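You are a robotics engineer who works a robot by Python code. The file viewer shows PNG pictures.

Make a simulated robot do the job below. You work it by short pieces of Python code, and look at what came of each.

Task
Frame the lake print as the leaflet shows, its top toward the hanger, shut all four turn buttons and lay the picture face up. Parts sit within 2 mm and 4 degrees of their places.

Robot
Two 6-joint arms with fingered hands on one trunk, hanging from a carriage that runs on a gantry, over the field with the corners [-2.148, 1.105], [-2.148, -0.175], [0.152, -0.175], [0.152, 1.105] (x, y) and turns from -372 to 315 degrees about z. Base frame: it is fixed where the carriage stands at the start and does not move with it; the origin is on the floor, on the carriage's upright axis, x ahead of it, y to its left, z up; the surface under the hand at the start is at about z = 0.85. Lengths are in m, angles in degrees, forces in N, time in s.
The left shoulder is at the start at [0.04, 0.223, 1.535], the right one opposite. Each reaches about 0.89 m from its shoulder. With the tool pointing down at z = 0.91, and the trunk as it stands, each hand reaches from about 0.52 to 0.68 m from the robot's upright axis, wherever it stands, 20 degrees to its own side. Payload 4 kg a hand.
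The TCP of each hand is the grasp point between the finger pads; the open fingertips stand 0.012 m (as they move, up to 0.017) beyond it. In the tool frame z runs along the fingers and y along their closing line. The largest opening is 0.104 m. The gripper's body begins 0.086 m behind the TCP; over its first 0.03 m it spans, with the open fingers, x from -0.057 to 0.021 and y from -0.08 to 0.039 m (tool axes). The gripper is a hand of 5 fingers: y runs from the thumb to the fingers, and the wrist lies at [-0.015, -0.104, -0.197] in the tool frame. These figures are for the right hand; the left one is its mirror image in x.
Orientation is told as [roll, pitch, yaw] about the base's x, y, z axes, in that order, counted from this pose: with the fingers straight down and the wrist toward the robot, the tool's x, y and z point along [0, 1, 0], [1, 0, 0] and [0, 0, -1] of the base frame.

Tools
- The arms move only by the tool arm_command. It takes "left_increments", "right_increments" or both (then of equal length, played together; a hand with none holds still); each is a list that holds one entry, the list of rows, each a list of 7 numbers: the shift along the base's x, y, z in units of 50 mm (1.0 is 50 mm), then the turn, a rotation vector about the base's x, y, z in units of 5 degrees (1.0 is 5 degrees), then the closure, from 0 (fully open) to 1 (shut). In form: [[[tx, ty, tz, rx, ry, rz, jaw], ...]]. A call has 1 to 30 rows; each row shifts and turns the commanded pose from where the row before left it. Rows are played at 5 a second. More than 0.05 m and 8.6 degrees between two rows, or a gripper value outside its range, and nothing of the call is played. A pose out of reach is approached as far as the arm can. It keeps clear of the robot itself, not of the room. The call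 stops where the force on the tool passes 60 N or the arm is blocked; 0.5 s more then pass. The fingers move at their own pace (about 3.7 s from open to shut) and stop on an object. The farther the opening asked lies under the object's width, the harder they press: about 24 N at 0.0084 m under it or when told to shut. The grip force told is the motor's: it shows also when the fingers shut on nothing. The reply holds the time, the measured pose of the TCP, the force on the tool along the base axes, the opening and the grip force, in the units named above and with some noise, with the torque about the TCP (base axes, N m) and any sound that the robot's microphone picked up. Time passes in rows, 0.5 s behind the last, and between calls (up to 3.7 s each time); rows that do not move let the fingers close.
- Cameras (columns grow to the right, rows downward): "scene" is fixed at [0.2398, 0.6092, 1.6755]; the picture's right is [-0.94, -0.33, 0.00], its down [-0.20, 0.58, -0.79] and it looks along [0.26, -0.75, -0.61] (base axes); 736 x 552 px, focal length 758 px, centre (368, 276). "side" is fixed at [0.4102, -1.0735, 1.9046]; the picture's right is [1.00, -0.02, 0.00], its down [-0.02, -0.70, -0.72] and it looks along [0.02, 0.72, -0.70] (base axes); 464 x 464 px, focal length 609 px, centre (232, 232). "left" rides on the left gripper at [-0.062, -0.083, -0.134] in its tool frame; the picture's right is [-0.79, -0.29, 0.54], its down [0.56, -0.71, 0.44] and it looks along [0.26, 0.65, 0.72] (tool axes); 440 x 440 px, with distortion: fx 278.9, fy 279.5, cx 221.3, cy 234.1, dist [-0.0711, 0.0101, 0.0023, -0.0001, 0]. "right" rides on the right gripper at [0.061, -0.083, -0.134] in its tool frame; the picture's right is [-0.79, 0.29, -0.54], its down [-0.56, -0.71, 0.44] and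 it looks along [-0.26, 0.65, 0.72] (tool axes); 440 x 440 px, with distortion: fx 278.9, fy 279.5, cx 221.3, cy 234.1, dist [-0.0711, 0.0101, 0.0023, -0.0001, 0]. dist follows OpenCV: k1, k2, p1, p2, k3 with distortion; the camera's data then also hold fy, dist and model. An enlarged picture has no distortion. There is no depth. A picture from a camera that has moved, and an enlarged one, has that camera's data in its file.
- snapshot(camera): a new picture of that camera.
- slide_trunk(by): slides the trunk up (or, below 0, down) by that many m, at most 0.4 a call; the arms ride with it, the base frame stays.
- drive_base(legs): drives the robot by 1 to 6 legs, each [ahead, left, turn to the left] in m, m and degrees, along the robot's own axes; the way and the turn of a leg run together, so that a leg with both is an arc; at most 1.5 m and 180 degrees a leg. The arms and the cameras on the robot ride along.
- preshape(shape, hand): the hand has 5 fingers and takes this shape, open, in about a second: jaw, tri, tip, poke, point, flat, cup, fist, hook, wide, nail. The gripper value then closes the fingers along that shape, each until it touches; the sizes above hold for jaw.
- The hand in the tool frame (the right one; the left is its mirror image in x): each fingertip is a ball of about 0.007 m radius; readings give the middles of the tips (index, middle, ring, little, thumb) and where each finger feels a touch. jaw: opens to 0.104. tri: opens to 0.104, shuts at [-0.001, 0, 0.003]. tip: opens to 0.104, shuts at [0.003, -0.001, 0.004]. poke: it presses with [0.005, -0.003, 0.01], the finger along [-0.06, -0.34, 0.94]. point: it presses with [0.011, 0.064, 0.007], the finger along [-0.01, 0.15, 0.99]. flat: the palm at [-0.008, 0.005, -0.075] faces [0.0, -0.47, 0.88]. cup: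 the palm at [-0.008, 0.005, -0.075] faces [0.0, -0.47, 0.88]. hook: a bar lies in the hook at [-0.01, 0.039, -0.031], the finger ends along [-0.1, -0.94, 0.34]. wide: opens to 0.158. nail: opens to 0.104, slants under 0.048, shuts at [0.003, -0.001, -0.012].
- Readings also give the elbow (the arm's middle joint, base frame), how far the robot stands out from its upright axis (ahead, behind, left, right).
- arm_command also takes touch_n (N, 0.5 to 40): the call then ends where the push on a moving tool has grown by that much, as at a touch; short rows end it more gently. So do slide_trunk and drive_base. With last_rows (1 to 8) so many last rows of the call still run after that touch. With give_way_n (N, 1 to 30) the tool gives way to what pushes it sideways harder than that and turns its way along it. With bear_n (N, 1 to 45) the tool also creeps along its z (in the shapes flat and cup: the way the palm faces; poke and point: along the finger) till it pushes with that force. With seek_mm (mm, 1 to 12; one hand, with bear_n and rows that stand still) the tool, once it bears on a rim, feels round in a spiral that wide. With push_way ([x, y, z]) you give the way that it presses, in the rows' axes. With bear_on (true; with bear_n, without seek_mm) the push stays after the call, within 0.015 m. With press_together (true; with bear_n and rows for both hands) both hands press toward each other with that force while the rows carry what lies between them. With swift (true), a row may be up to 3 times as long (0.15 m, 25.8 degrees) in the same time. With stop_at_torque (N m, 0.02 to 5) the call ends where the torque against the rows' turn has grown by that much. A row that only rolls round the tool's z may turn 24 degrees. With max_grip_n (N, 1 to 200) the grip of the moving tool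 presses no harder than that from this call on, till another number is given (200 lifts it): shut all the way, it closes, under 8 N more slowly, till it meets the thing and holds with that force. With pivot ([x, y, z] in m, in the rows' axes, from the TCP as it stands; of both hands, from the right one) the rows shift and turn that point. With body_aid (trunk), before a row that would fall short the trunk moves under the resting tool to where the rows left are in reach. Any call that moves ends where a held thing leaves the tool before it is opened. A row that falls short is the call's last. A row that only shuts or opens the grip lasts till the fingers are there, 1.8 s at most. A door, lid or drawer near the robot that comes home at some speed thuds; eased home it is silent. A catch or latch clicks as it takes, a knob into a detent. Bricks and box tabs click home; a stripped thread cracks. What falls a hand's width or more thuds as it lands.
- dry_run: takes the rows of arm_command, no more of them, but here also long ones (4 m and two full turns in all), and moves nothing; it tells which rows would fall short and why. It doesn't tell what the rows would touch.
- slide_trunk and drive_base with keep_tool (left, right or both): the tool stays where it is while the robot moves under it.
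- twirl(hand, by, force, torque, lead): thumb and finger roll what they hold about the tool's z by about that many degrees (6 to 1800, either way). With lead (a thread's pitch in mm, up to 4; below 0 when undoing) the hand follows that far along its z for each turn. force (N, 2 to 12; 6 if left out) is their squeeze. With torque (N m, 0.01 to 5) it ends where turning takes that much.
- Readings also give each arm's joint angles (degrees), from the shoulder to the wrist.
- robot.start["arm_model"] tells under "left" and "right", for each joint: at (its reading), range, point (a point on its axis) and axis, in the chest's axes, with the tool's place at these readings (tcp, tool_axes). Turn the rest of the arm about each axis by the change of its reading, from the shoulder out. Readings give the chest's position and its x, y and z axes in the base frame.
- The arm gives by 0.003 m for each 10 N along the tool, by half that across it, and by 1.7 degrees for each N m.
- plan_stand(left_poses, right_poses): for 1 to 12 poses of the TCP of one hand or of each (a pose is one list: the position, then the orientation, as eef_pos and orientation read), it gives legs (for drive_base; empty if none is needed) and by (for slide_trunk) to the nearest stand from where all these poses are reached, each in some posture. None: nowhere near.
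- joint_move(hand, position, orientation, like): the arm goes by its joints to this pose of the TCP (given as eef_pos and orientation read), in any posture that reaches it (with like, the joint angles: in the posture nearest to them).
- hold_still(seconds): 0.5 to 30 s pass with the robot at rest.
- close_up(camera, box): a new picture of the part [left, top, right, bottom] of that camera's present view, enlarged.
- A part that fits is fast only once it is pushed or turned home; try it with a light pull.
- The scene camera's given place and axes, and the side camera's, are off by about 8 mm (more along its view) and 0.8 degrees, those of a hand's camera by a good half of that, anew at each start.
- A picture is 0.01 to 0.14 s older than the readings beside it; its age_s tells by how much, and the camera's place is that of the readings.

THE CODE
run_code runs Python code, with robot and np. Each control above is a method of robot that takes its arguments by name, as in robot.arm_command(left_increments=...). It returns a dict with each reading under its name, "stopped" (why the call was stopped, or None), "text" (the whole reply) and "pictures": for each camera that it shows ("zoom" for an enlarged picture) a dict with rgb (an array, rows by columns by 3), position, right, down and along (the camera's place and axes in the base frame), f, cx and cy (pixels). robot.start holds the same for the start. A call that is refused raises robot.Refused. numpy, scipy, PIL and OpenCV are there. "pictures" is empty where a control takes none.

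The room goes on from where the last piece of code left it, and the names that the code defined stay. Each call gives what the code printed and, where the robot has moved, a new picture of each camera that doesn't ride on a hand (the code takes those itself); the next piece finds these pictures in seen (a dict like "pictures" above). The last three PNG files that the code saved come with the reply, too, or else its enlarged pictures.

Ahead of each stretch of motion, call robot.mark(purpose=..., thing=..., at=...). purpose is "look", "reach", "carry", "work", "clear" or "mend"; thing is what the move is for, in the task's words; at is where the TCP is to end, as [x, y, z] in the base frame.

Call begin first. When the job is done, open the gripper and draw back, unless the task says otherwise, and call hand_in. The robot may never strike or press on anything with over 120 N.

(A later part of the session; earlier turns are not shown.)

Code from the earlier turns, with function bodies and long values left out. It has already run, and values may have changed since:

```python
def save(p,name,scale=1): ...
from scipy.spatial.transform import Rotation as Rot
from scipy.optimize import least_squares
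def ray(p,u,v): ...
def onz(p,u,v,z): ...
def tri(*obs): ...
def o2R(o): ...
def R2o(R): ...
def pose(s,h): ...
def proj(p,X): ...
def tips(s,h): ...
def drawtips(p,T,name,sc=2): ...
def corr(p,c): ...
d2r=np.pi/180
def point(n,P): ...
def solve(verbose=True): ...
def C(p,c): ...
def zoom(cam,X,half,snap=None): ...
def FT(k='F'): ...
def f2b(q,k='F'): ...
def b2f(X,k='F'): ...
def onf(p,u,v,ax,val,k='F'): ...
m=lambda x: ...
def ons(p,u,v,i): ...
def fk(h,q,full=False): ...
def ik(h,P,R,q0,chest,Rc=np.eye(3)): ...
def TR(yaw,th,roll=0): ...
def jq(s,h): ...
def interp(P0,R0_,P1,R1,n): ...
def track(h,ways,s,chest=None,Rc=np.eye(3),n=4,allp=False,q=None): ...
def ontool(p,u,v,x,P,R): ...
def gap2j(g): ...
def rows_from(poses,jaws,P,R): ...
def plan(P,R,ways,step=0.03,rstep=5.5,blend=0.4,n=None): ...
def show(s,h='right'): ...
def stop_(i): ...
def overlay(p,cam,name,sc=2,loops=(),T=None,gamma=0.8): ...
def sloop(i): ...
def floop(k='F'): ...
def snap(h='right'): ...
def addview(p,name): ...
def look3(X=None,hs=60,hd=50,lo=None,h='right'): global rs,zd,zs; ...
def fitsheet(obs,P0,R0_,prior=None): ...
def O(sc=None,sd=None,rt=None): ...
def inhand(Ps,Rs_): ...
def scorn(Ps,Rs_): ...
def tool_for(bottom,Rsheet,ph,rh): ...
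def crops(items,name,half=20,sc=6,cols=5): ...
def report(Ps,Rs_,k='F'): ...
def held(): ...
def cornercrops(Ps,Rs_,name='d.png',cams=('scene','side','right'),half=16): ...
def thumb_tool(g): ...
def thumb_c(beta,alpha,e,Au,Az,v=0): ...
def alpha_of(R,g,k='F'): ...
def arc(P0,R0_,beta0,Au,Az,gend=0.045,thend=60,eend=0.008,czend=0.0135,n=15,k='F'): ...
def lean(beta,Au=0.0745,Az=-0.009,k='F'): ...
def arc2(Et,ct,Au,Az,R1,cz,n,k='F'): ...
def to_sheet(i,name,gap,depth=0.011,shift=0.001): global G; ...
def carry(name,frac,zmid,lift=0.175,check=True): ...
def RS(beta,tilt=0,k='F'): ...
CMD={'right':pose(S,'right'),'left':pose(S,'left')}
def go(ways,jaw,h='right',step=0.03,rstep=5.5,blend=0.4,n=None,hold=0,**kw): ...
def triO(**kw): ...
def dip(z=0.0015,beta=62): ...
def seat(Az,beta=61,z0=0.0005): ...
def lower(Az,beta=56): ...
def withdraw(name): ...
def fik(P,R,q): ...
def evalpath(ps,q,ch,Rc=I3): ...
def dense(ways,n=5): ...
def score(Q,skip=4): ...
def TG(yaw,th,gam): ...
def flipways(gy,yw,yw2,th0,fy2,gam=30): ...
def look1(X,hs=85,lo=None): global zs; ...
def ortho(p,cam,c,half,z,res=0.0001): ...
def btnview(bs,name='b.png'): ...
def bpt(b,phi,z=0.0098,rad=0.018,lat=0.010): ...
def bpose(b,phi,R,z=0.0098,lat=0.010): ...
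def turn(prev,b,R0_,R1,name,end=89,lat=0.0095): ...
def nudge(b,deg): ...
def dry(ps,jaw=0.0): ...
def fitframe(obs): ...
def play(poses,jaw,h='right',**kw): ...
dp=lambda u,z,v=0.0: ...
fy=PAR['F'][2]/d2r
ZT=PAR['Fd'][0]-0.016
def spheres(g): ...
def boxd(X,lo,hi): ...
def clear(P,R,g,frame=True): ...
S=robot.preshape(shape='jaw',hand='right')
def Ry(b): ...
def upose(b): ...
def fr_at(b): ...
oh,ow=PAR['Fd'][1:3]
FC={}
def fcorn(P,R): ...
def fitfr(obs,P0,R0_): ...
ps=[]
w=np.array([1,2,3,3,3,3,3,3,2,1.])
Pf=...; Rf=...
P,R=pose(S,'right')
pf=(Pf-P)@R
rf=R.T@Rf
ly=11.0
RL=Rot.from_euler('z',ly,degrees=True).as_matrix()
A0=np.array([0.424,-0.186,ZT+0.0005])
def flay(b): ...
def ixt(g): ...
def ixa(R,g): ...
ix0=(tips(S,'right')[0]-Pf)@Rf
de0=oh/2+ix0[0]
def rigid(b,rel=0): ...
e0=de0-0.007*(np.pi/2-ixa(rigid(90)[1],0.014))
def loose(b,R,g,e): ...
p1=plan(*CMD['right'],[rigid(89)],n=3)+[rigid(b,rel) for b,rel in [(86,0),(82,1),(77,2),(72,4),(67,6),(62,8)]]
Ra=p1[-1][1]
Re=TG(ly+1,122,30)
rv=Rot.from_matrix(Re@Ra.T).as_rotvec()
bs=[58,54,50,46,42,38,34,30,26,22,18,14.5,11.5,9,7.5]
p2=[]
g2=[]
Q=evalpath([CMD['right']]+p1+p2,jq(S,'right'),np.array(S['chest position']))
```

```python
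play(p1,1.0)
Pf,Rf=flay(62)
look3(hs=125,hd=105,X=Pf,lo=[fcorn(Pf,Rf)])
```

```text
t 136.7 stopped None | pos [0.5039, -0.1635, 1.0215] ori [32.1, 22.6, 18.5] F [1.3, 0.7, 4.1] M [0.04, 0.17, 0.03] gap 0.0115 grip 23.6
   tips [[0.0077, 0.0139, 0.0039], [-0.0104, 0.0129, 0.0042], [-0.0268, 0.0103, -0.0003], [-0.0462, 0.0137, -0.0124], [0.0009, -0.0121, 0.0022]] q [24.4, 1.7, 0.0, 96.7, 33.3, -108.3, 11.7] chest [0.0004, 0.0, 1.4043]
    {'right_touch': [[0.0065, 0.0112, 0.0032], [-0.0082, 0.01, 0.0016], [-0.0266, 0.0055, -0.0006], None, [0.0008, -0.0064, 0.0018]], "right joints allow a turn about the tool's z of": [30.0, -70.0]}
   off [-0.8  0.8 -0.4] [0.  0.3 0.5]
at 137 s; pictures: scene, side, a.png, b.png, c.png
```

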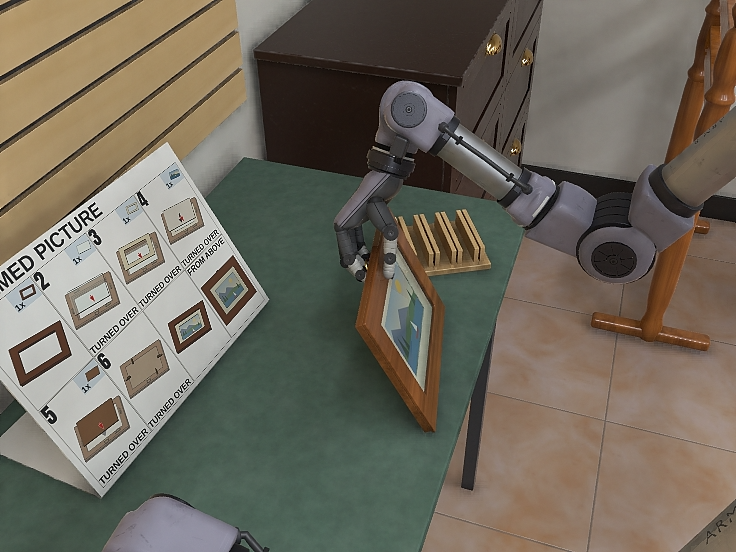

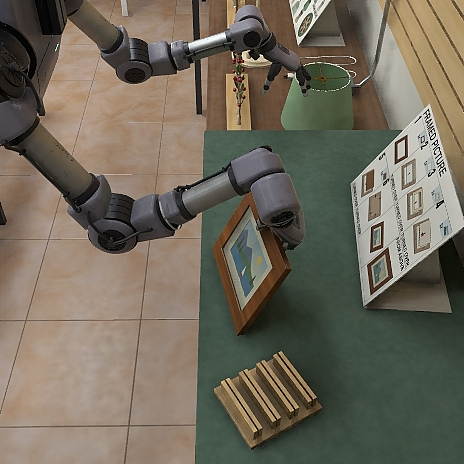

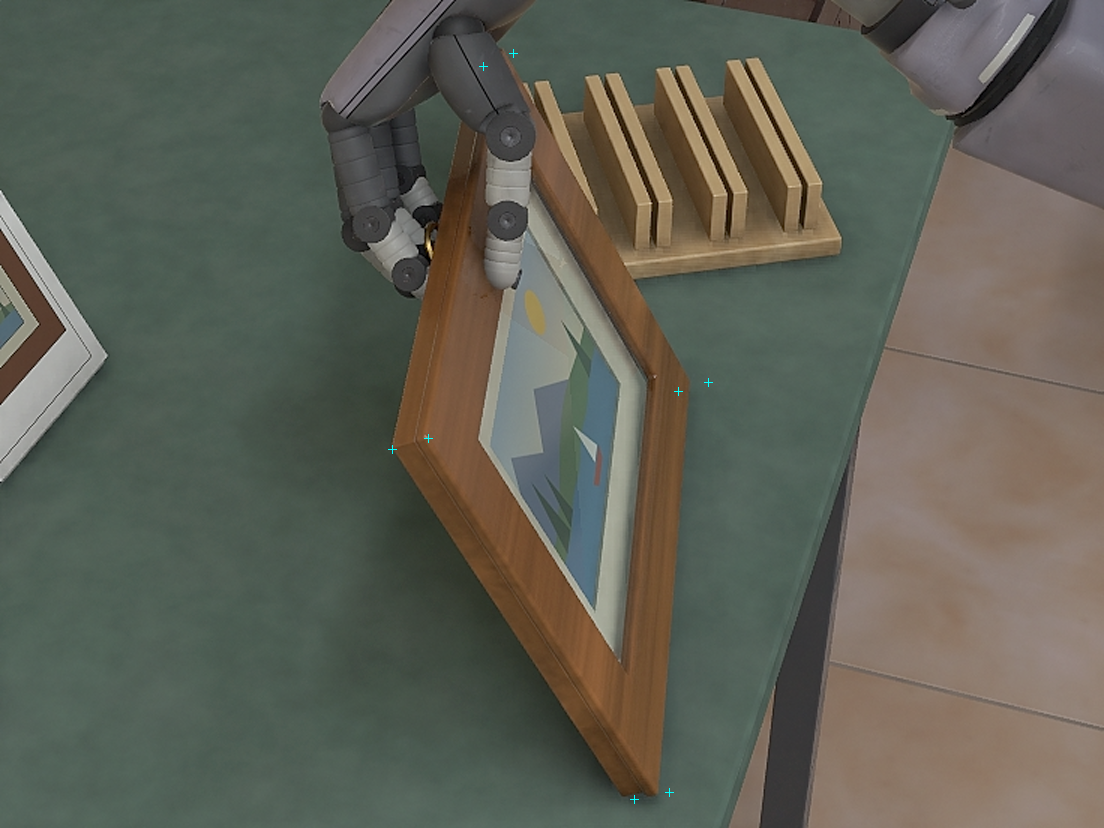

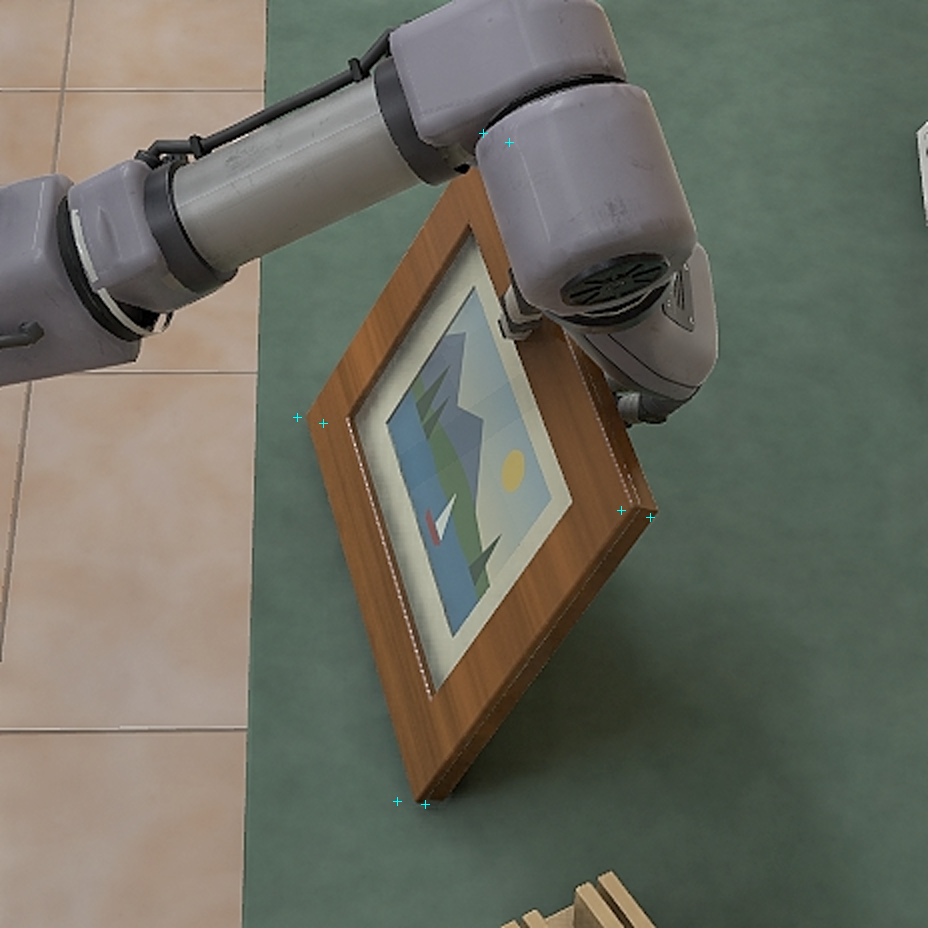

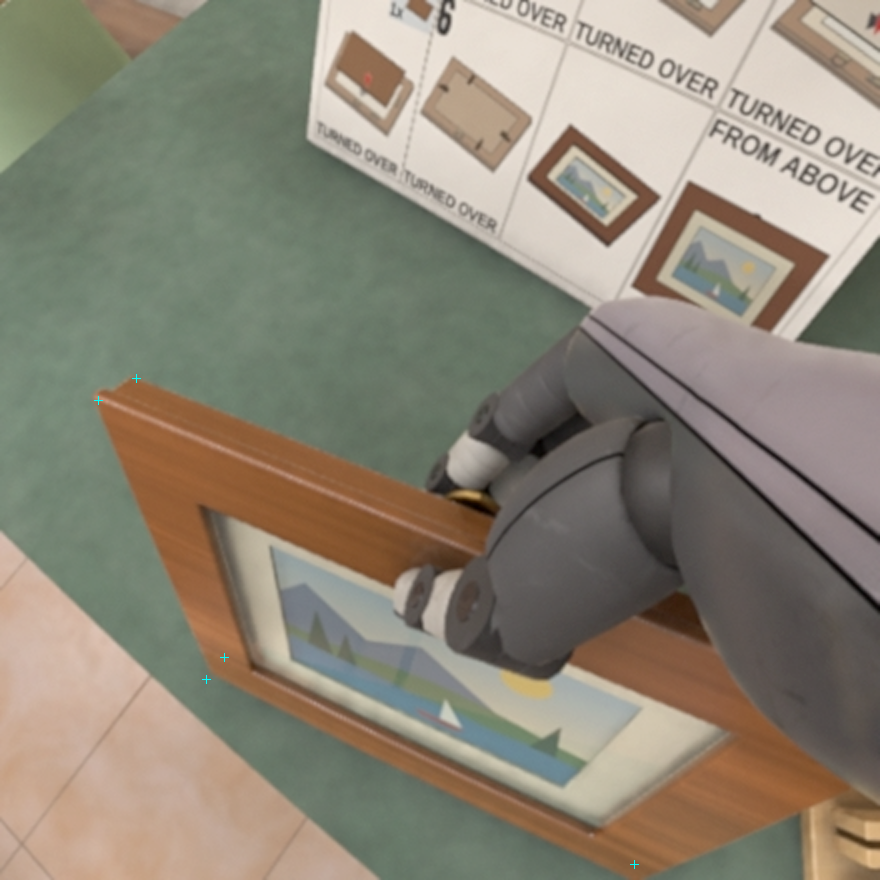

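```python
print(A0,ly,RL,ix0,e0,bs,g2)
ob=O({'b-+':(392,447),'f-+':(426,438),'b++':(625,797),'f++':(658,792),'f+-':(690,385)},{'f--':(632,507),'b--':(658,511),'f+-':(416,799),'f++':(307,416)},{'f-+':(97,394),'b-+':(136,378)})
r=fitfr(ob,Pf,Rf); print(r)
print(flay(62))
```

```text
[ 0.424  -0.186   0.8516] 11.0 [[ 0.9816 -0.1908  0.    ]
 [ 0.1908  0.9816  0.    ]
 [ 0.      0.      1.    ]] [-0.0856  0.016   0.0065] 0.012612050428653591 [58, 54, 50, 46, 42, 38, 34, 30, 26, 22, 18, 14.5, 11.5, 9, 7.5] [0.019, 0.024, 0.028999999999999998, 0.034, 0.039, 0.044, 0.049, 0.054000000000000006, 0.056, 0.056, 0.056, 0.056, 0.056, 0.056, 0.056]
res [-1.3  0.8  0.4 -0.8 -1.1  0.9  0.4 -0.  -0.  -1.3 -0.5  0.4  1.   1.2 -0.7  1.1 -0.8  0.8 -0.5  1.5 -1.5 -2. ]
yaw,roll,beta [ 12.    0.2 116.8] centre [ 0.4763 -0.1755  0.9429]
{'b++': [403.8, -58.5, -0.3], 'b+-': [457.3, -311.2, -1.2], 'b-+': [495.4, -39.8, 184.8], 'b--': [548.9, -292.5, 183.9]}
tips in frame [[-84.7, 16.3, 3.7], [-75.6, 0.7, 5.0], [-71.4, -16.0, 4.4], [-72.9, -38.4, 10.1], [-81.1, 6.9, -21.2]]
(array([ 0.4763, -0.1755,  0.9429]), array([[-0.4418, -0.2071,  0.8729],
       [-0.0902,  0.9783,  0.1865],
       [-0.8926,  0.0037, -0.4509]]))
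(array([ 0.4718, -0.1767,  0.9432]), array([[-0.4608, -0.1908,  0.8667],
       [-0.0896,  0.9816,  0.1685],
       [-0.8829,  0.    , -0.4695]]))
at 137 s; pictures: none, as the robot has not moved
```

```python
Pf,Rf=r
ly=12.0;RL=Rot.from_euler('z',ly,degrees=True).as_matrix()
A0=np.array([0.4305,-0.1848,0.8510])
P0,R0=CMD['right'];print(P0,pose(S,'right')[0])
Pp,Rr=flay(63.2)
T=tips(S,'right');print(m((T-Pp)@Rr));print('tips tool',m((T-pose(S,'right')[0])@pose(S,'right')[1]))
def ytg(R):
    f=lambda x:Rot.from_matrix(TG(*x).T@R).as_rotvec()
    return least_squares(f,[12,100,20]).x
print(ytg(R0),ytg(Ra),ytg(Re))
print({k:v for k,v in S.items() if k not in('pictures','text')}.keys())
print(S['text'][:1500])
```

```text
[ 0.5045 -0.1641  1.0218] [ 0.5039 -0.1635  1.0215]
[[-84.2  15.6   4. ]
 [-75.1  -0.    5.3]
 [-70.8 -16.7   4.7]
 [-72.2 -39.   10.4]
 [-80.5   6.2 -20.9]]
tips tool [[  7.7  13.9   3.9]
 [-10.4  12.9   4.2]
 [-26.8  10.3  -0.3]
 [-46.2  13.7 -12.4]
 [  0.9 -12.1   2.2]]
[ 18.1043 112.3633  31.9989] [ 17.9727 112.2843  31.9656] [ 12. 122.  30.]
dict_keys(['stopped', 't', 'left_eef_pos', 'left_orientation', 'left_contact_force', 'left_moment', 'left_finger_gap', 'left_grip_force', 'left_shape', 'left_fingertips', 'left_joint angles', 'left_elbow', 'right_eef_pos', 'right_orientation', 'right_contact_force', 'right_moment', 'right_finger_gap', 'right_grip_force', 'right_shape', 'right_fingertips', 'right_touch', 'right_joint angles', 'right_elbow', "right joints allow a turn about the tool's z of", 'trunk travel left (down, up)', 'robot x, y, heading', 'stands out', 'chest position', 'chest axes'])
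t: 136.7
left_eef_pos: [0.5935, 0.4251, 0.9864]
left_orientation: [0.1, 0.0, 0.0]
left_contact_force: [0.0, 0.4, 0.8]
left_moment: [-0.02, -0.01, 0.01]
left_finger_gap: 0.1035
left_grip_force: 0.0
left_shape: jaw
left_fingertips: [[-0.0111, 0.058, 0.0036], [0.01, 0.059, 0.0044], [0.0319, 0.0595, -0.0001], [0.0545, 0.0554, -0.0174], [0.0, -0.0591, 0.0019]]
left_joint angles: [22.0, 22.5, 0.0, 84.8, 23.1, -70.2, -2.1]
left_elbow: [0.1879, 0.3527, 1.1208]
right_eef_pos: [0.5039, -0.1635, 1.0215]
right_orientation: [32.1, 22.6, 18.5]
right_contact_force: [1.3, 0.7, 4.1]
right_moment: [0.04, 0.17, 0.03]
right_finger_gap: 0.0115
right_grip_force: 23.6
right_shape: jaw
right_fingertips: [[0.0077, 0.0139, 0.0039], [-0.0104, 0.0129, 0.0042], [-0.0268, 0.0103, -0.0003], [-0.0462, 0.0137, -0.0124], [0.0009, -0.0121, 0.0022]]
right_touch: [[0.0065, 0.0112, 0.0032], [-0.0082, 0.01, 0.0016], [-0.0266, 0.0055, -0.0006], -, [0.0008, -0.0064, 0.0018]]
right_joint angles: [24.4, 1.7, 0.0, 96.7, 33.3, -108.3, 11.7]
right_elbow: [0.2085, -0.2341, 1.1057]
right joints allow a turn about the tool's z of: [30.0, -70.0]
trunk travel left (down, up): [-0.578, 0.222]
robot x, y, heading: [0.0002, -0.0025, -0.1]
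stands out: [0.669, 0.094, 0.487, 0.338]
chest position: [0.0004, 0.0, 1.4043]
chest axes: [[1.0, 0.0, 0.0002], [0.0, 1.0, 0.0], [-0.0002, 0.0, 1.0]]
at 137 s; pictures: none, as the robot has not moved
```

```python
from scipy.spatial.transform import Slerp
def fcl(P,R,g,b):
    Pp,Rr=flay(b);nm,c,r=spheres(g);X=((P+c@R.T)-Pp)@Rr
    d=boxd(X,[-oh/2,-ow/2,-0.016],[oh/2,ow/2,0.0])-r
    return {n:int(round(1000*x)) for n,x in zip(nm,d) if x<0.02}
ix0=np.array([-0.0842,0.0156,0.007]);e0=0.0135
Re=TG(13,122,14)
sl=Slerp([0,1],Rot.from_matrix([R0,Re]))
bs=[61,58.5,56,53,50,46.5,43,39.5,36,32.5,29,25.5,22,19,16,13.5,11.5,9.5,8,7]
def mk(b,gmin):
    s=np.clip((63.2-b)/(63.2-36),0,1);R=sl(s).as_matrix();e=0.0185+(e0-0.0185)*s
    for g in np.arange(gmin,0.08,0.001):
        P,R=loose(b,R,g,e);c=fcl(P,R,g,b)
        if min(c.get(k,99) for k in('th','thIP','thMCP','thB'))>=4: break
    return P,R,g,c
g=0.019;p2=[];g2=[]
for b in bs:
    P,R,g,c=mk(b,g);p2.append((P,R));g2.append(g)
    print(b,m(P),round(g*1000),'al',round(ixa(R,g)/d2r),c,clear(P,R,g,False))
print(dry(p2))
```

```text
61 [ 508.  -162.5 1016.5] 21 al 29 {'th': 4, 'thIP': 13, 'ix': 0, 'md': 2, 'rg': 4, 'lt': 7, 'ixD': 7, 'mdD': 18, 'rgD': 13, 'ltD': 14, 'ixP': 18, 'ltP': 16, 'palmL': 14} {'table': ('lt', 138), 'leaflet': ('mdP', 219)}
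58.5 [ 515.2 -160.9 1013.2] 21 al 28 {'th': 4, 'thIP': 14, 'ix': 0, 'md': 2, 'rg': 4, 'lt': 7, 'ixD': 7, 'mdD': 18, 'rgD': 12, 'ltD': 13, 'ixP': 17, 'ltP': 15, 'palmL': 16} {'table': ('rg', 136), 'leaflet': ('mdP', 211)}
56 [ 522.2 -159.2 1009.6] 21 al 28 {'th': 4, 'thIP': 14, 'ix': 0, 'md': 2, 'rg': 4, 'lt': 7, 'ixD': 7, 'mdD': 17, 'rgD': 12, 'ltD': 13, 'ixP': 17, 'ltP': 14, 'palmL': 19} {'table': ('rg', 133), 'leaflet': ('mdP', 203)}
53 [ 530.4 -157.3 1004.9] 21 al 27 {'th': 4, 'thIP': 15, 'ix': 0, 'md': 2, 'rg': 4, 'lt': 6, 'ixD': 6, 'mdD': 17, 'rgD': 11, 'ltD': 12, 'ixP': 17, 'ltP': 12} {'table': ('rg', 128), 'leaflet': ('mdP', 193)}
50 [ 538.4 -155.4  999.7] 21 al 27 {'th': 4, 'thIP': 15, 'ix': 0, 'md': 2, 'rg': 4, 'lt': 6, 'ixD': 5, 'mdD': 16, 'rgD': 11, 'ltD': 11, 'ixP': 18, 'ltP': 11} {'table': ('rg', 124), 'leaflet': ('mdP', 184)}
46.5 [ 547.1 -153.4  993.3] 22 al 27 {'th': 4, 'thIP': 16, 'ix': 0, 'md': 2, 'rg': 4, 'lt': 5, 'ixD': 5, 'mdD': 16, 'rgD': 10, 'ltD': 9, 'ixP': 18, 'ltP': 11} {'table': ('rg', 118), 'leaflet': ('mdP', 173)}
43 [ 555.6 -151.3  986.1] 22 al 26 {'th': 4, 'thIP': 17, 'ix': 0, 'md': 2, 'rg': 3, 'lt': 3, 'ixD': 4, 'mdD': 15, 'rgD': 8, 'ltD': 7, 'ixP': 18, 'ltP': 11} {'table': ('rg', 111), 'leaflet': ('mdP', 162)}
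39.5 [ 563.8 -149.3  978.3] 22 al 25 {'th': 4, 'thIP': 17, 'ix': 0, 'md': 2, 'rg': 3, 'lt': 2, 'ixD': 3, 'mdD': 14, 'rgD': 7, 'ltD': 5, 'ixP': 19, 'ltP': 12} {'table': ('mdD', 104), 'leaflet': ('mdP', 151)}
36 [ 571.1 -147.5  970.3] 23 al 25 {'th': 4, 'thIP': 19, 'ix': 0, 'md': 2, 'rg': 2, 'lt': 1, 'ixD': 2, 'mdD': 13, 'rgD': 6, 'ltD': 3, 'ixP': 19, 'ltP': 13} {'table': ('mdD', 96), 'leaflet': ('mdP', 141)}
32.5 [ 577.2 -146.2  960.8] 24 al 26 {'th': 4, 'thIP': 19, 'ix': 0, 'md': 2, 'rg': 2, 'lt': 0, 'ixD': 1, 'mdD': 12, 'rgD': 5, 'ltD': 2, 'ixP': 19, 'ltP': 13} {'table': ('mdD', 86), 'leaflet': ('mdP', 130)}
29 [ 582.8 -145.1  951. ] 25 al 27 {'th': 4, 'thIP': 20, 'ix': 0, 'md': 2, 'rg': 2, 'lt': 0, 'ixD': 0, 'mdD': 11, 'rgD': 4, 'ltD': 1, 'ixP': 19, 'ltP': 12} {'table': ('mdD', 76), 'leaflet': ('mdP', 121)}
25.5 [ 587.7 -144.2  941.5] 27 al 28 {'th': 4, 'thIP': 20, 'ix': 1, 'md': 3, 'rg': 3, 'lt': 1, 'ixD': 0, 'mdD': 11, 'rgD': 4, 'ltD': 0, 'ixP': 18, 'ltP': 12} {'table': ('mdD', 66), 'leaflet': ('mdP', 111)}
22 [ 591.7 -143.5  932. ] 31 al 30 {'th': 4, 'ix': 2, 'md': 4, 'rg': 5, 'lt': 2, 'ixD': 0, 'mdD': 11, 'rgD': 4, 'ltD': 0, 'ixP': 18, 'ltP': 11} {'table': ('rg', 56), 'leaflet': ('mdP', 102)}
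19 [ 594.8 -143.   923.5] 34 al 32 {'th': 4, 'ix': 3, 'md': 6, 'rg': 6, 'lt': 3, 'ixD': 0, 'mdD': 11, 'rgD': 4, 'ltD': 0, 'ixP': 17, 'ltP': 11} {'table': ('rg', 47), 'leaflet': ('mdP', 95)}
16 [ 597.2 -142.7  915.1] 38 al 35 {'th': 4, 'ix': 4, 'md': 7, 'rg': 7, 'lt': 4, 'ixD': 0, 'mdD': 11, 'rgD': 4, 'ltD': 0, 'ixP': 16, 'ltP': 10} {'table': ('rg', 37), 'leaflet': ('mdP', 88)}
13.5 [ 598.7 -142.6  908. ] 42 al 37 {'th': 4, 'ix': 5, 'md': 8, 'rg': 8, 'lt': 5, 'ixD': 0, 'mdD': 11, 'rgD': 4, 'ltD': 0, 'ixP': 15, 'ltP': 9} {'table': ('rg', 29), 'leaflet': ('mdP', 82)}
11.5 [ 599.7 -142.6  902.2] 45 al 39 {'th': 4, 'ix': 5, 'md': 9, 'rg': 9, 'lt': 5, 'ixD': 0, 'mdD': 11, 'rgD': 4, 'ltD': 0, 'ixP': 14, 'ltP': 8} {'table': ('rg', 23), 'leaflet': ('mdP', 78)}
9.5 [ 600.5 -142.5  896.5] 48 al 41 {'th': 4, 'ix': 6, 'md': 9, 'rg': 10, 'lt': 6, 'ixD': 0, 'mdD': 11, 'rgD': 4, 'ltD': 0, 'ixP': 14, 'ltP': 8} {'table': ('rg', 16), 'leaflet': ('mdP', 74)}
8 [ 600.8 -142.6  892.2] 51 al 43 {'th': 4, 'ix': 7, 'md': 10, 'rg': 11, 'lt': 6, 'ixD': 0, 'mdD': 11, 'rgD': 4, 'ltD': 0, 'ixP': 13, 'ltP': 7} {'table': ('rg', 11), 'leaflet': ('mdP', 71)}
7 [ 601.  -142.7  889.4] 53 al 45 {'th': 4, 'ix': 7, 'md': 10, 'rg': 11, 'lt': 6, 'ixD': 0, 'mdD': 11, 'rgD': 4, 'ltD': 0, 'ixP': 13, 'ltP': 6} {'table': ('rg', 8), 'leaflet': ('mdP', 69)}
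every row is in reach
at 137 s; pictures: scene, side
```

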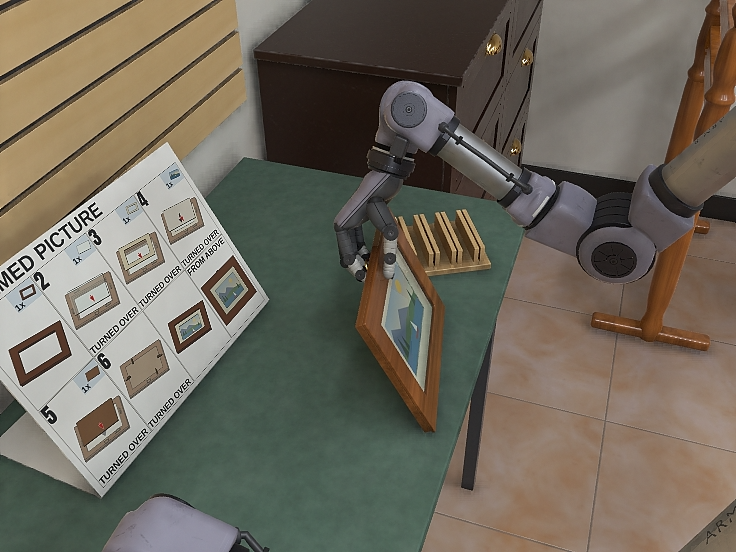

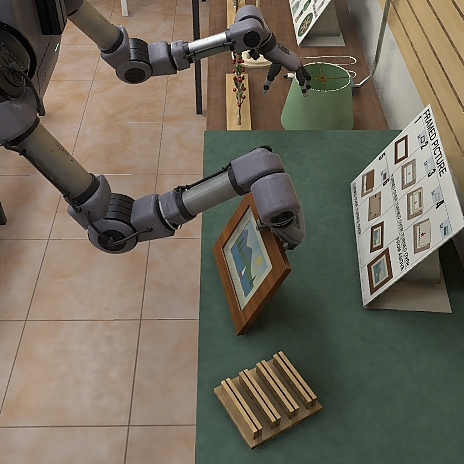

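```python
robot.mark(purpose='carry',thing='picture frame (lay it face up)',at=[float(x) for x in p2[-1][0]])
first=loose(63.0,R0,0.021,0.0188);print(m(first[0]-P0))
s=play([first]+p2[:9],[gap2j(0.022)]*10)
print(s)
print(S['right_finger_gap'],S['right_touch'],S['right_fingertips'],S['right_contact_force'])
Pf,Rf=flay(36)
look3(X=Pf,lo=fcorn(Pf,Rf))
```

```text
[-2.5  0.3 -3.3]
t 139.1 stopped None | pos [0.5711, -0.1475, 0.9702] ori [13.8, 31.8, 13.0] F [0.4, 0.2, -1.7] M [0.0, 0.01, 0.01] gap 0.0231 grip 0.0
   tips [[0.007, 0.0185, 0.0039], [-0.0101, 0.0184, 0.0041], [-0.0268, 0.017, 0.0003], [-0.0474, 0.0179, -0.0128], [0.0012, -0.0169, 0.002]] q [40.0, -8.7, 0.0, 61.5, 5.1, -97.4, 1.0] chest [0.0001, 0.0001, 1.4043]
    {'right_touch': [None, [-0.0088, 0.0133, 0.0021], None, [-0.0465, 0.013, -0.0146], None], "right joints allow a turn about the tool's z of": [70.0, -50.0]}
   off [ 0.   0.  -0.1] [-0.1 -0.2  0.1]
{'stopped': None, 'text': "t: 139.1\nleft_eef_pos: [0.593, 0.4253, 0.9864]\nleft_orientation: [0.1, 0.0, 0.0]\nleft_contact_force: [0.3, -1.2, -0.1]\nleft_moment: [-0.01, -0.01, 0.01]\nleft_finger_gap: 0.1035\nleft_grip_force: 0.1\nleft_shape: jaw\nleft_fingertips: [[-0.0111, 0.058, 0.0036], [0.01, 0.059, 0.0044], [0.0319, 0.0595, -0.0001], [0.0545, 0.0554, -0.0174], [0.0, -0.0591, 0.0019]]\nleft_joint angles: [22.0, 22.5, 0.0, 84.8, 23.1, -70.2, -2.1]\nleft_elbow: [0.1879, 0.3527, 1.1208]\nright_eef_pos: [0.5711, -0.1475, 0.9702]\nright_orientation: [13.8, 31.8, 13.0]\nright_contact_force: [0.4, 0.2, -1.7]\nright_moment: [0.0, 0.01, 0.01]\nright_finger_gap: 0.0231\nright_grip_force: 0.0\nright_shape: jaw\nright_fingertips: [[0.007, 0.0185, 0.0039], [-0.0101, 0.0184, 0.0041], [-0.0268, 0.017, 0.0003], [-0.0474, 0.0179, -0.0128], [0.0012, -0.0169, 0.002]]\nright_touch: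 [-, [-0.0088, 0.0133, 0.0021], -, [-0.0465, 0.013, -0.0146], -]\nright_joint angles: [40.0, -8.7, 0.0, 61.5, 5.1, -97.4, 1.0]\nright_elbow: [0.2824, -0.1722, 1.1624]\nright joints allow a turn about the tool's z of: [70.0, -50.0]\ntrunk travel left (down, up): [-0.578, 0.222]\nrobot x, y, heading: [0.0002, -0.0025, -0.1]\nstands out: [0.668, 0.094, 0.487, 0.286]\nchest position: [0.0001, 0.0001, 1.4043]\nchest axes: [[1.0, 0.0, -0.0002], [0.0, 1.0, 0.0001], [0.0002, -0.0001, 1.0]]", 't': 139.1, 'left_eef_pos': [0.593, 0.4253, 0.9864], 'left_orientation': [0.1, 0.0, 0.0], 'left_contact_force': [0.3, -1.2, -0.1], 'left_moment': [-0.01, -0.01, 0.01], 'left_finger_gap': 0.1035, 'left_grip_force': 0.1, 'left_shape': 'jaw', 'left_fingertips': [[-0.0111, 0.058, 0.0036], [0.01, 0.059, 0.0044], [0.0319, 0.0595, -0.0001], [0.0545, 0.0554, -0.0174], [0.0, -0.0591, 0.0019]], 'left_joint angles': [22.0, 22.5, 0.0, 84.8, 23.1, -70.2, -2.1], 'left_elbow': [0.1879, 0.3527, 1.1208], 'right_eef_pos': [0.5711, -0.1475, 0.9702], 'right_orientation': [13.8, 31.8, 13.0], 'right_contact_force': [0.4, 0.2, -1.7], 'right_moment': [0.0, 0.01, 0.01], 'right_finger_gap': 0.0231, 'right_grip_force': 0.0, 'right_shape': 'jaw', 'right_fingertips': [[0.007, 0.0185, 0.0039], [-0.0101, 0.0184, 0.0041], [-0.0268, 0.017, 0.0003], [-0.0474, 0.0179, -0.0128], [0.0012, -0.0169, 0.002]], 'right_touch': [None, [-0.0088, 0.0133, 0.0021], None, [-0.0465, 0.013, -0.0146], None], 'right_joint angles': [40.0, -8.7, 0.0, 61.5, 5.1, -97.4, 1.0], 'right_elbow': [0.2824, -0.1722, 1.1624], "right joints allow a turn about the tool's z of": [70.0, -50.0], 'trunk travel left (down, up)': [-0.578, 0.222], 'robot x, y, heading': [0.0002, -0.0025, -0.1], 'stands out': [0.668, 0.094, 0.487, 0.286], 'chest position': [0.0001,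 0.0001, 1.4043], 'chest axes': [[1.0, 0.0, -0.0002], [0.0, 1.0, 0.0001], [0.0002, -0.0001, 1.0]], 'pictures': {}}
0.0231 [None, [-0.0088, 0.0133, 0.0021], None, [-0.0465, 0.013, -0.0146], None] [[0.007, 0.0185, 0.0039], [-0.0101, 0.0184, 0.0041], [-0.0268, 0.017, 0.0003], [-0.0474, 0.0179, -0.0128], [0.0012, -0.0169, 0.002]] [0.4, 0.2, -1.7]
at 139 s; pictures: scene, side, a.png, b.png, c.png
```

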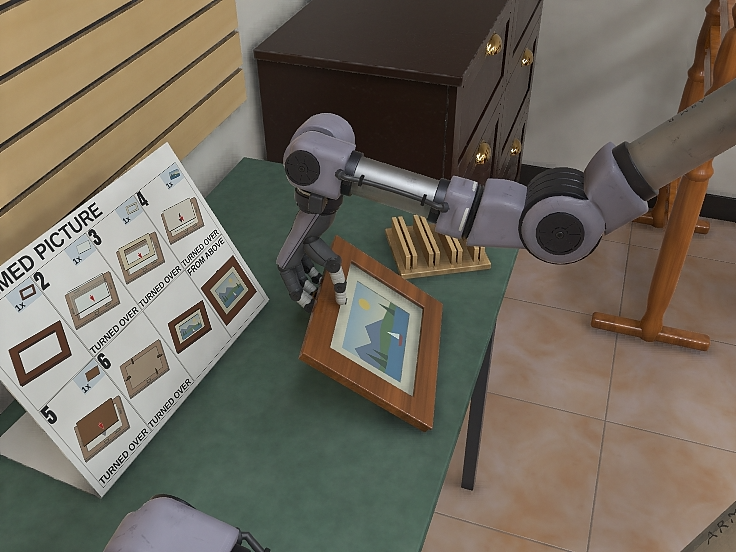

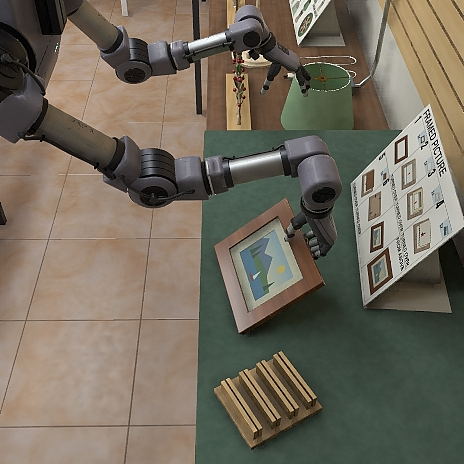

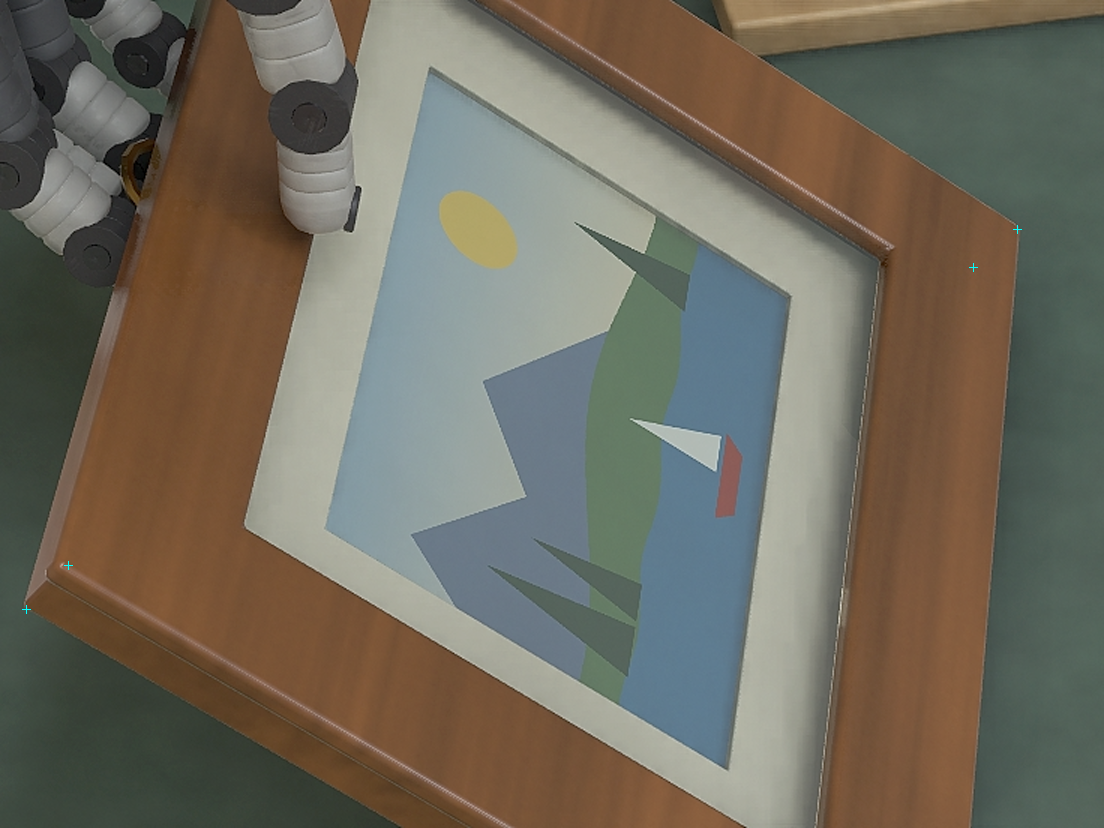

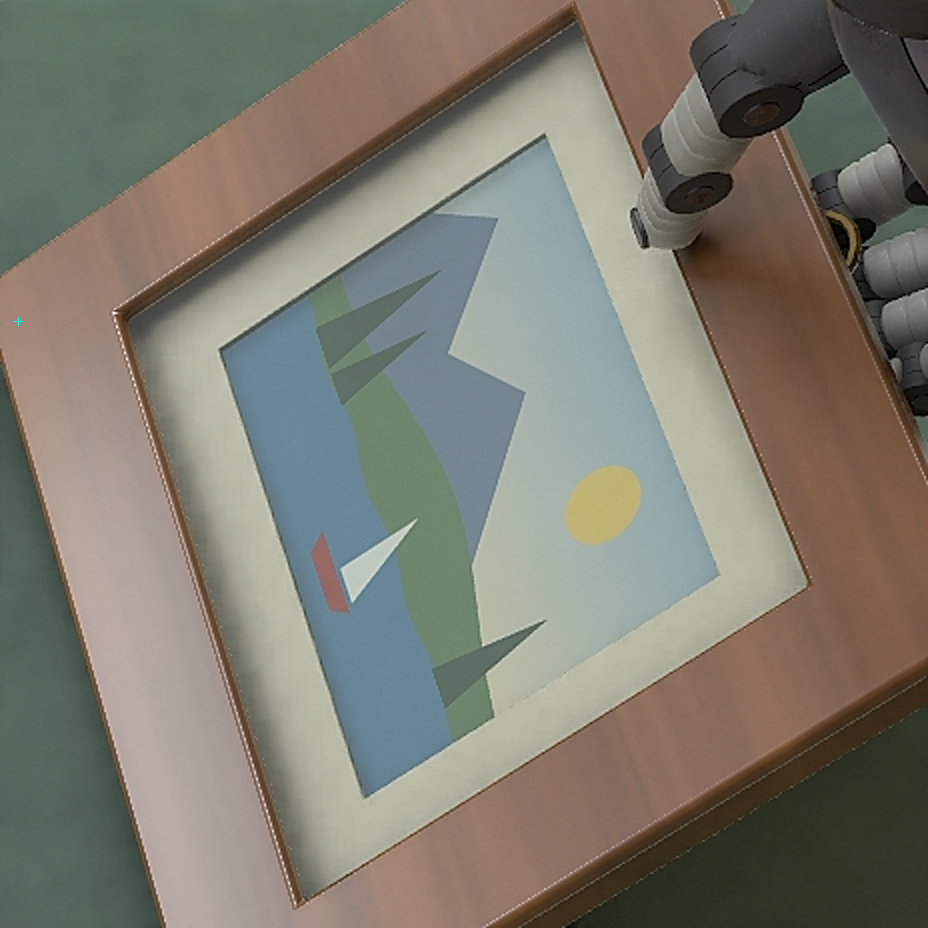

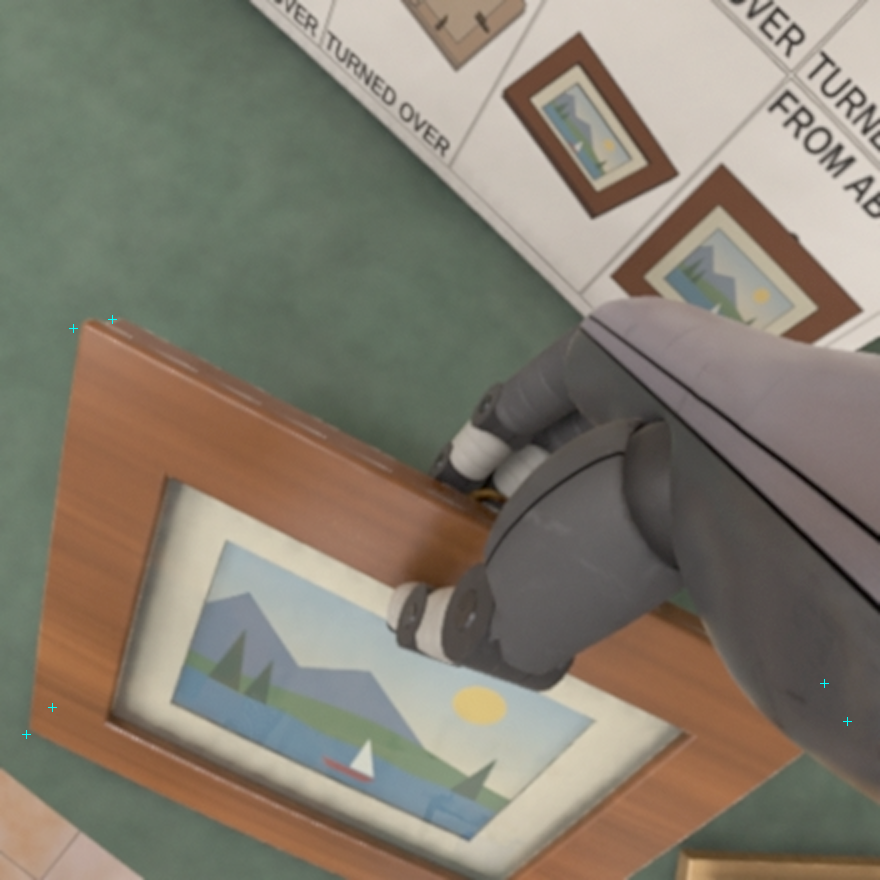

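```python
gg=[0.024,0.027,0.030,0.034,0.038,0.042,0.046,0.050,0.054,0.057,0.057]
ps=[loose(b,Re,g,0.0135) for b,g in zip(bs[9:],gg)]
for b,g,(P,R) in zip(bs[9:],gg,ps): print(b,m(P),fcl(P,R,g,b),clear(P,R,g,False))
s=play(ps,[gap2j(g) for g in gg])
Pf,Rf=flay(7)
look3(X=Pf+Rf@[-oh/2,0,0],hs=75,hd=60,lo=fcorn(Pf,Rf))
```

```text
32.5 [ 577.2 -146.2  960.8] {'th': 4, 'thIP': 19, 'ix': 0, 'md': 2, 'rg': 2, 'lt': 0, 'ixD': 1, 'mdD': 12, 'rgD': 5, 'ltD': 2, 'ixP': 19, 'ltP': 13} {'table': ('mdD', 86), 'leaflet': ('mdP', 130)}
29 [ 582.1 -145.4  951.5] {'th': 6, 'ix': 0, 'md': 2, 'rg': 3, 'lt': 0, 'ixD': 0, 'mdD': 11, 'rgD': 4, 'ltD': 1, 'ixP': 18, 'ltP': 12} {'table': ('mdD', 76), 'leaflet': ('mdP', 121)}
25.5 [ 586.9 -144.5  942. ] {'th': 6, 'ix': 1, 'md': 3, 'rg': 4, 'lt': 1, 'ixD': 0, 'mdD': 11, 'rgD': 4, 'ltD': 0, 'ixP': 18, 'ltP': 12} {'table': ('rg', 66), 'leaflet': ('mdP', 112)}
22 [ 590.9 -143.9  932.5] {'th': 6, 'ix': 2, 'md': 5, 'rg': 5, 'lt': 2, 'ixD': 0, 'mdD': 11, 'rgD': 4, 'ltD': 0, 'ixP': 17, 'ltP': 11} {'table': ('rg', 56), 'leaflet': ('mdP', 103)}
19 [ 593.8 -143.5  924.2] {'th': 6, 'ix': 3, 'md': 6, 'rg': 7, 'lt': 3, 'ixD': 0, 'mdD': 11, 'rgD': 4, 'ltD': 0, 'ixP': 16, 'ltP': 10} {'table': ('rg', 47), 'leaflet': ('mdP', 95)}
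16 [ 596.2 -143.2  915.7] {'th': 6, 'ix': 4, 'md': 7, 'rg': 8, 'lt': 4, 'ixD': 0, 'mdD': 11, 'rgD': 4, 'ltD': 0, 'ixP': 16, 'ltP': 9} {'table': ('rg', 37), 'leaflet': ('mdP', 88)}
13.5 [ 597.7 -143.   908.7] {'th': 6, 'ix': 5, 'md': 8, 'rg': 9, 'lt': 5, 'ixD': 0, 'mdD': 11, 'rgD': 4, 'ltD': 0, 'ixP': 15, 'ltP': 8} {'table': ('rg', 29), 'leaflet': ('mdP', 83)}
11.5 [ 598.5 -143.1  903.2] {'th': 7, 'ix': 6, 'md': 9, 'rg': 10, 'lt': 6, 'ixD': 0, 'mdD': 11, 'rgD': 4, 'ltD': 0, 'ixP': 14, 'ltP': 8} {'table': ('rg', 22), 'leaflet': ('mdP', 79)}
9.5 [ 599.1 -143.2  897.6] {'th': 7, 'ix': 7, 'md': 10, 'rg': 11, 'lt': 6, 'ixD': 0, 'mdD': 11, 'rgD': 4, 'ltD': 0, 'ixP': 13, 'ltP': 7} {'table': ('rg', 16), 'leaflet': ('mdP', 74)}
8 [ 599.4 -143.2  893.4] {'th': 7, 'ix': 7, 'md': 11, 'rg': 11, 'lt': 7, 'ixD': 0, 'mdD': 11, 'rgD': 4, 'ltD': 0, 'ixP': 12, 'ltP': 6} {'table': ('rg', 11), 'leaflet': ('mdP', 72)}
7 [ 600.  -143.1  890.2] {'th': 6, 'ix': 7, 'md': 11, 'rg': 11, 'lt': 7, 'ixD': 0, 'mdD': 11, 'rgD': 4, 'ltD': 0, 'ixP': 12, 'ltP': 6} {'table': ('rg', 7), 'leaflet': ('mdP', 69)}
t 141.8 stopped None | pos [0.5998, -0.1454, 0.8896] ori [13.9, 31.7, 13.1] F [1.2, 0.4, -1.6] M [0.06, 0.07, 0.06] gap 0.0576 grip 0.1
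   tips [[0.0095, 0.0375, 0.0041], [-0.0094, 0.0354, 0.0036], [-0.0286, 0.0355, -0.0001], [-0.0513, 0.0386, -0.012], [-0.0001, -0.0354, 0.0029]] q [52.1, -7.4, 0.0, 24.0, 7.7, -72.1, -1.7] chest [0.0002, 0.0, 1.4043]
    {'right_touch': [[0.0101, 0.0338, -0.0046], None, None, [-0.0511, 0.0332, -0.015], None], "right joints allow a turn about the tool's z of": [30.0, 0.0]}
   off [-0.2 -2.3 -0.6] [-0.  -0.3  0.2]
at 142 s; pictures: scene, side, a.png, b.png, c.png
```

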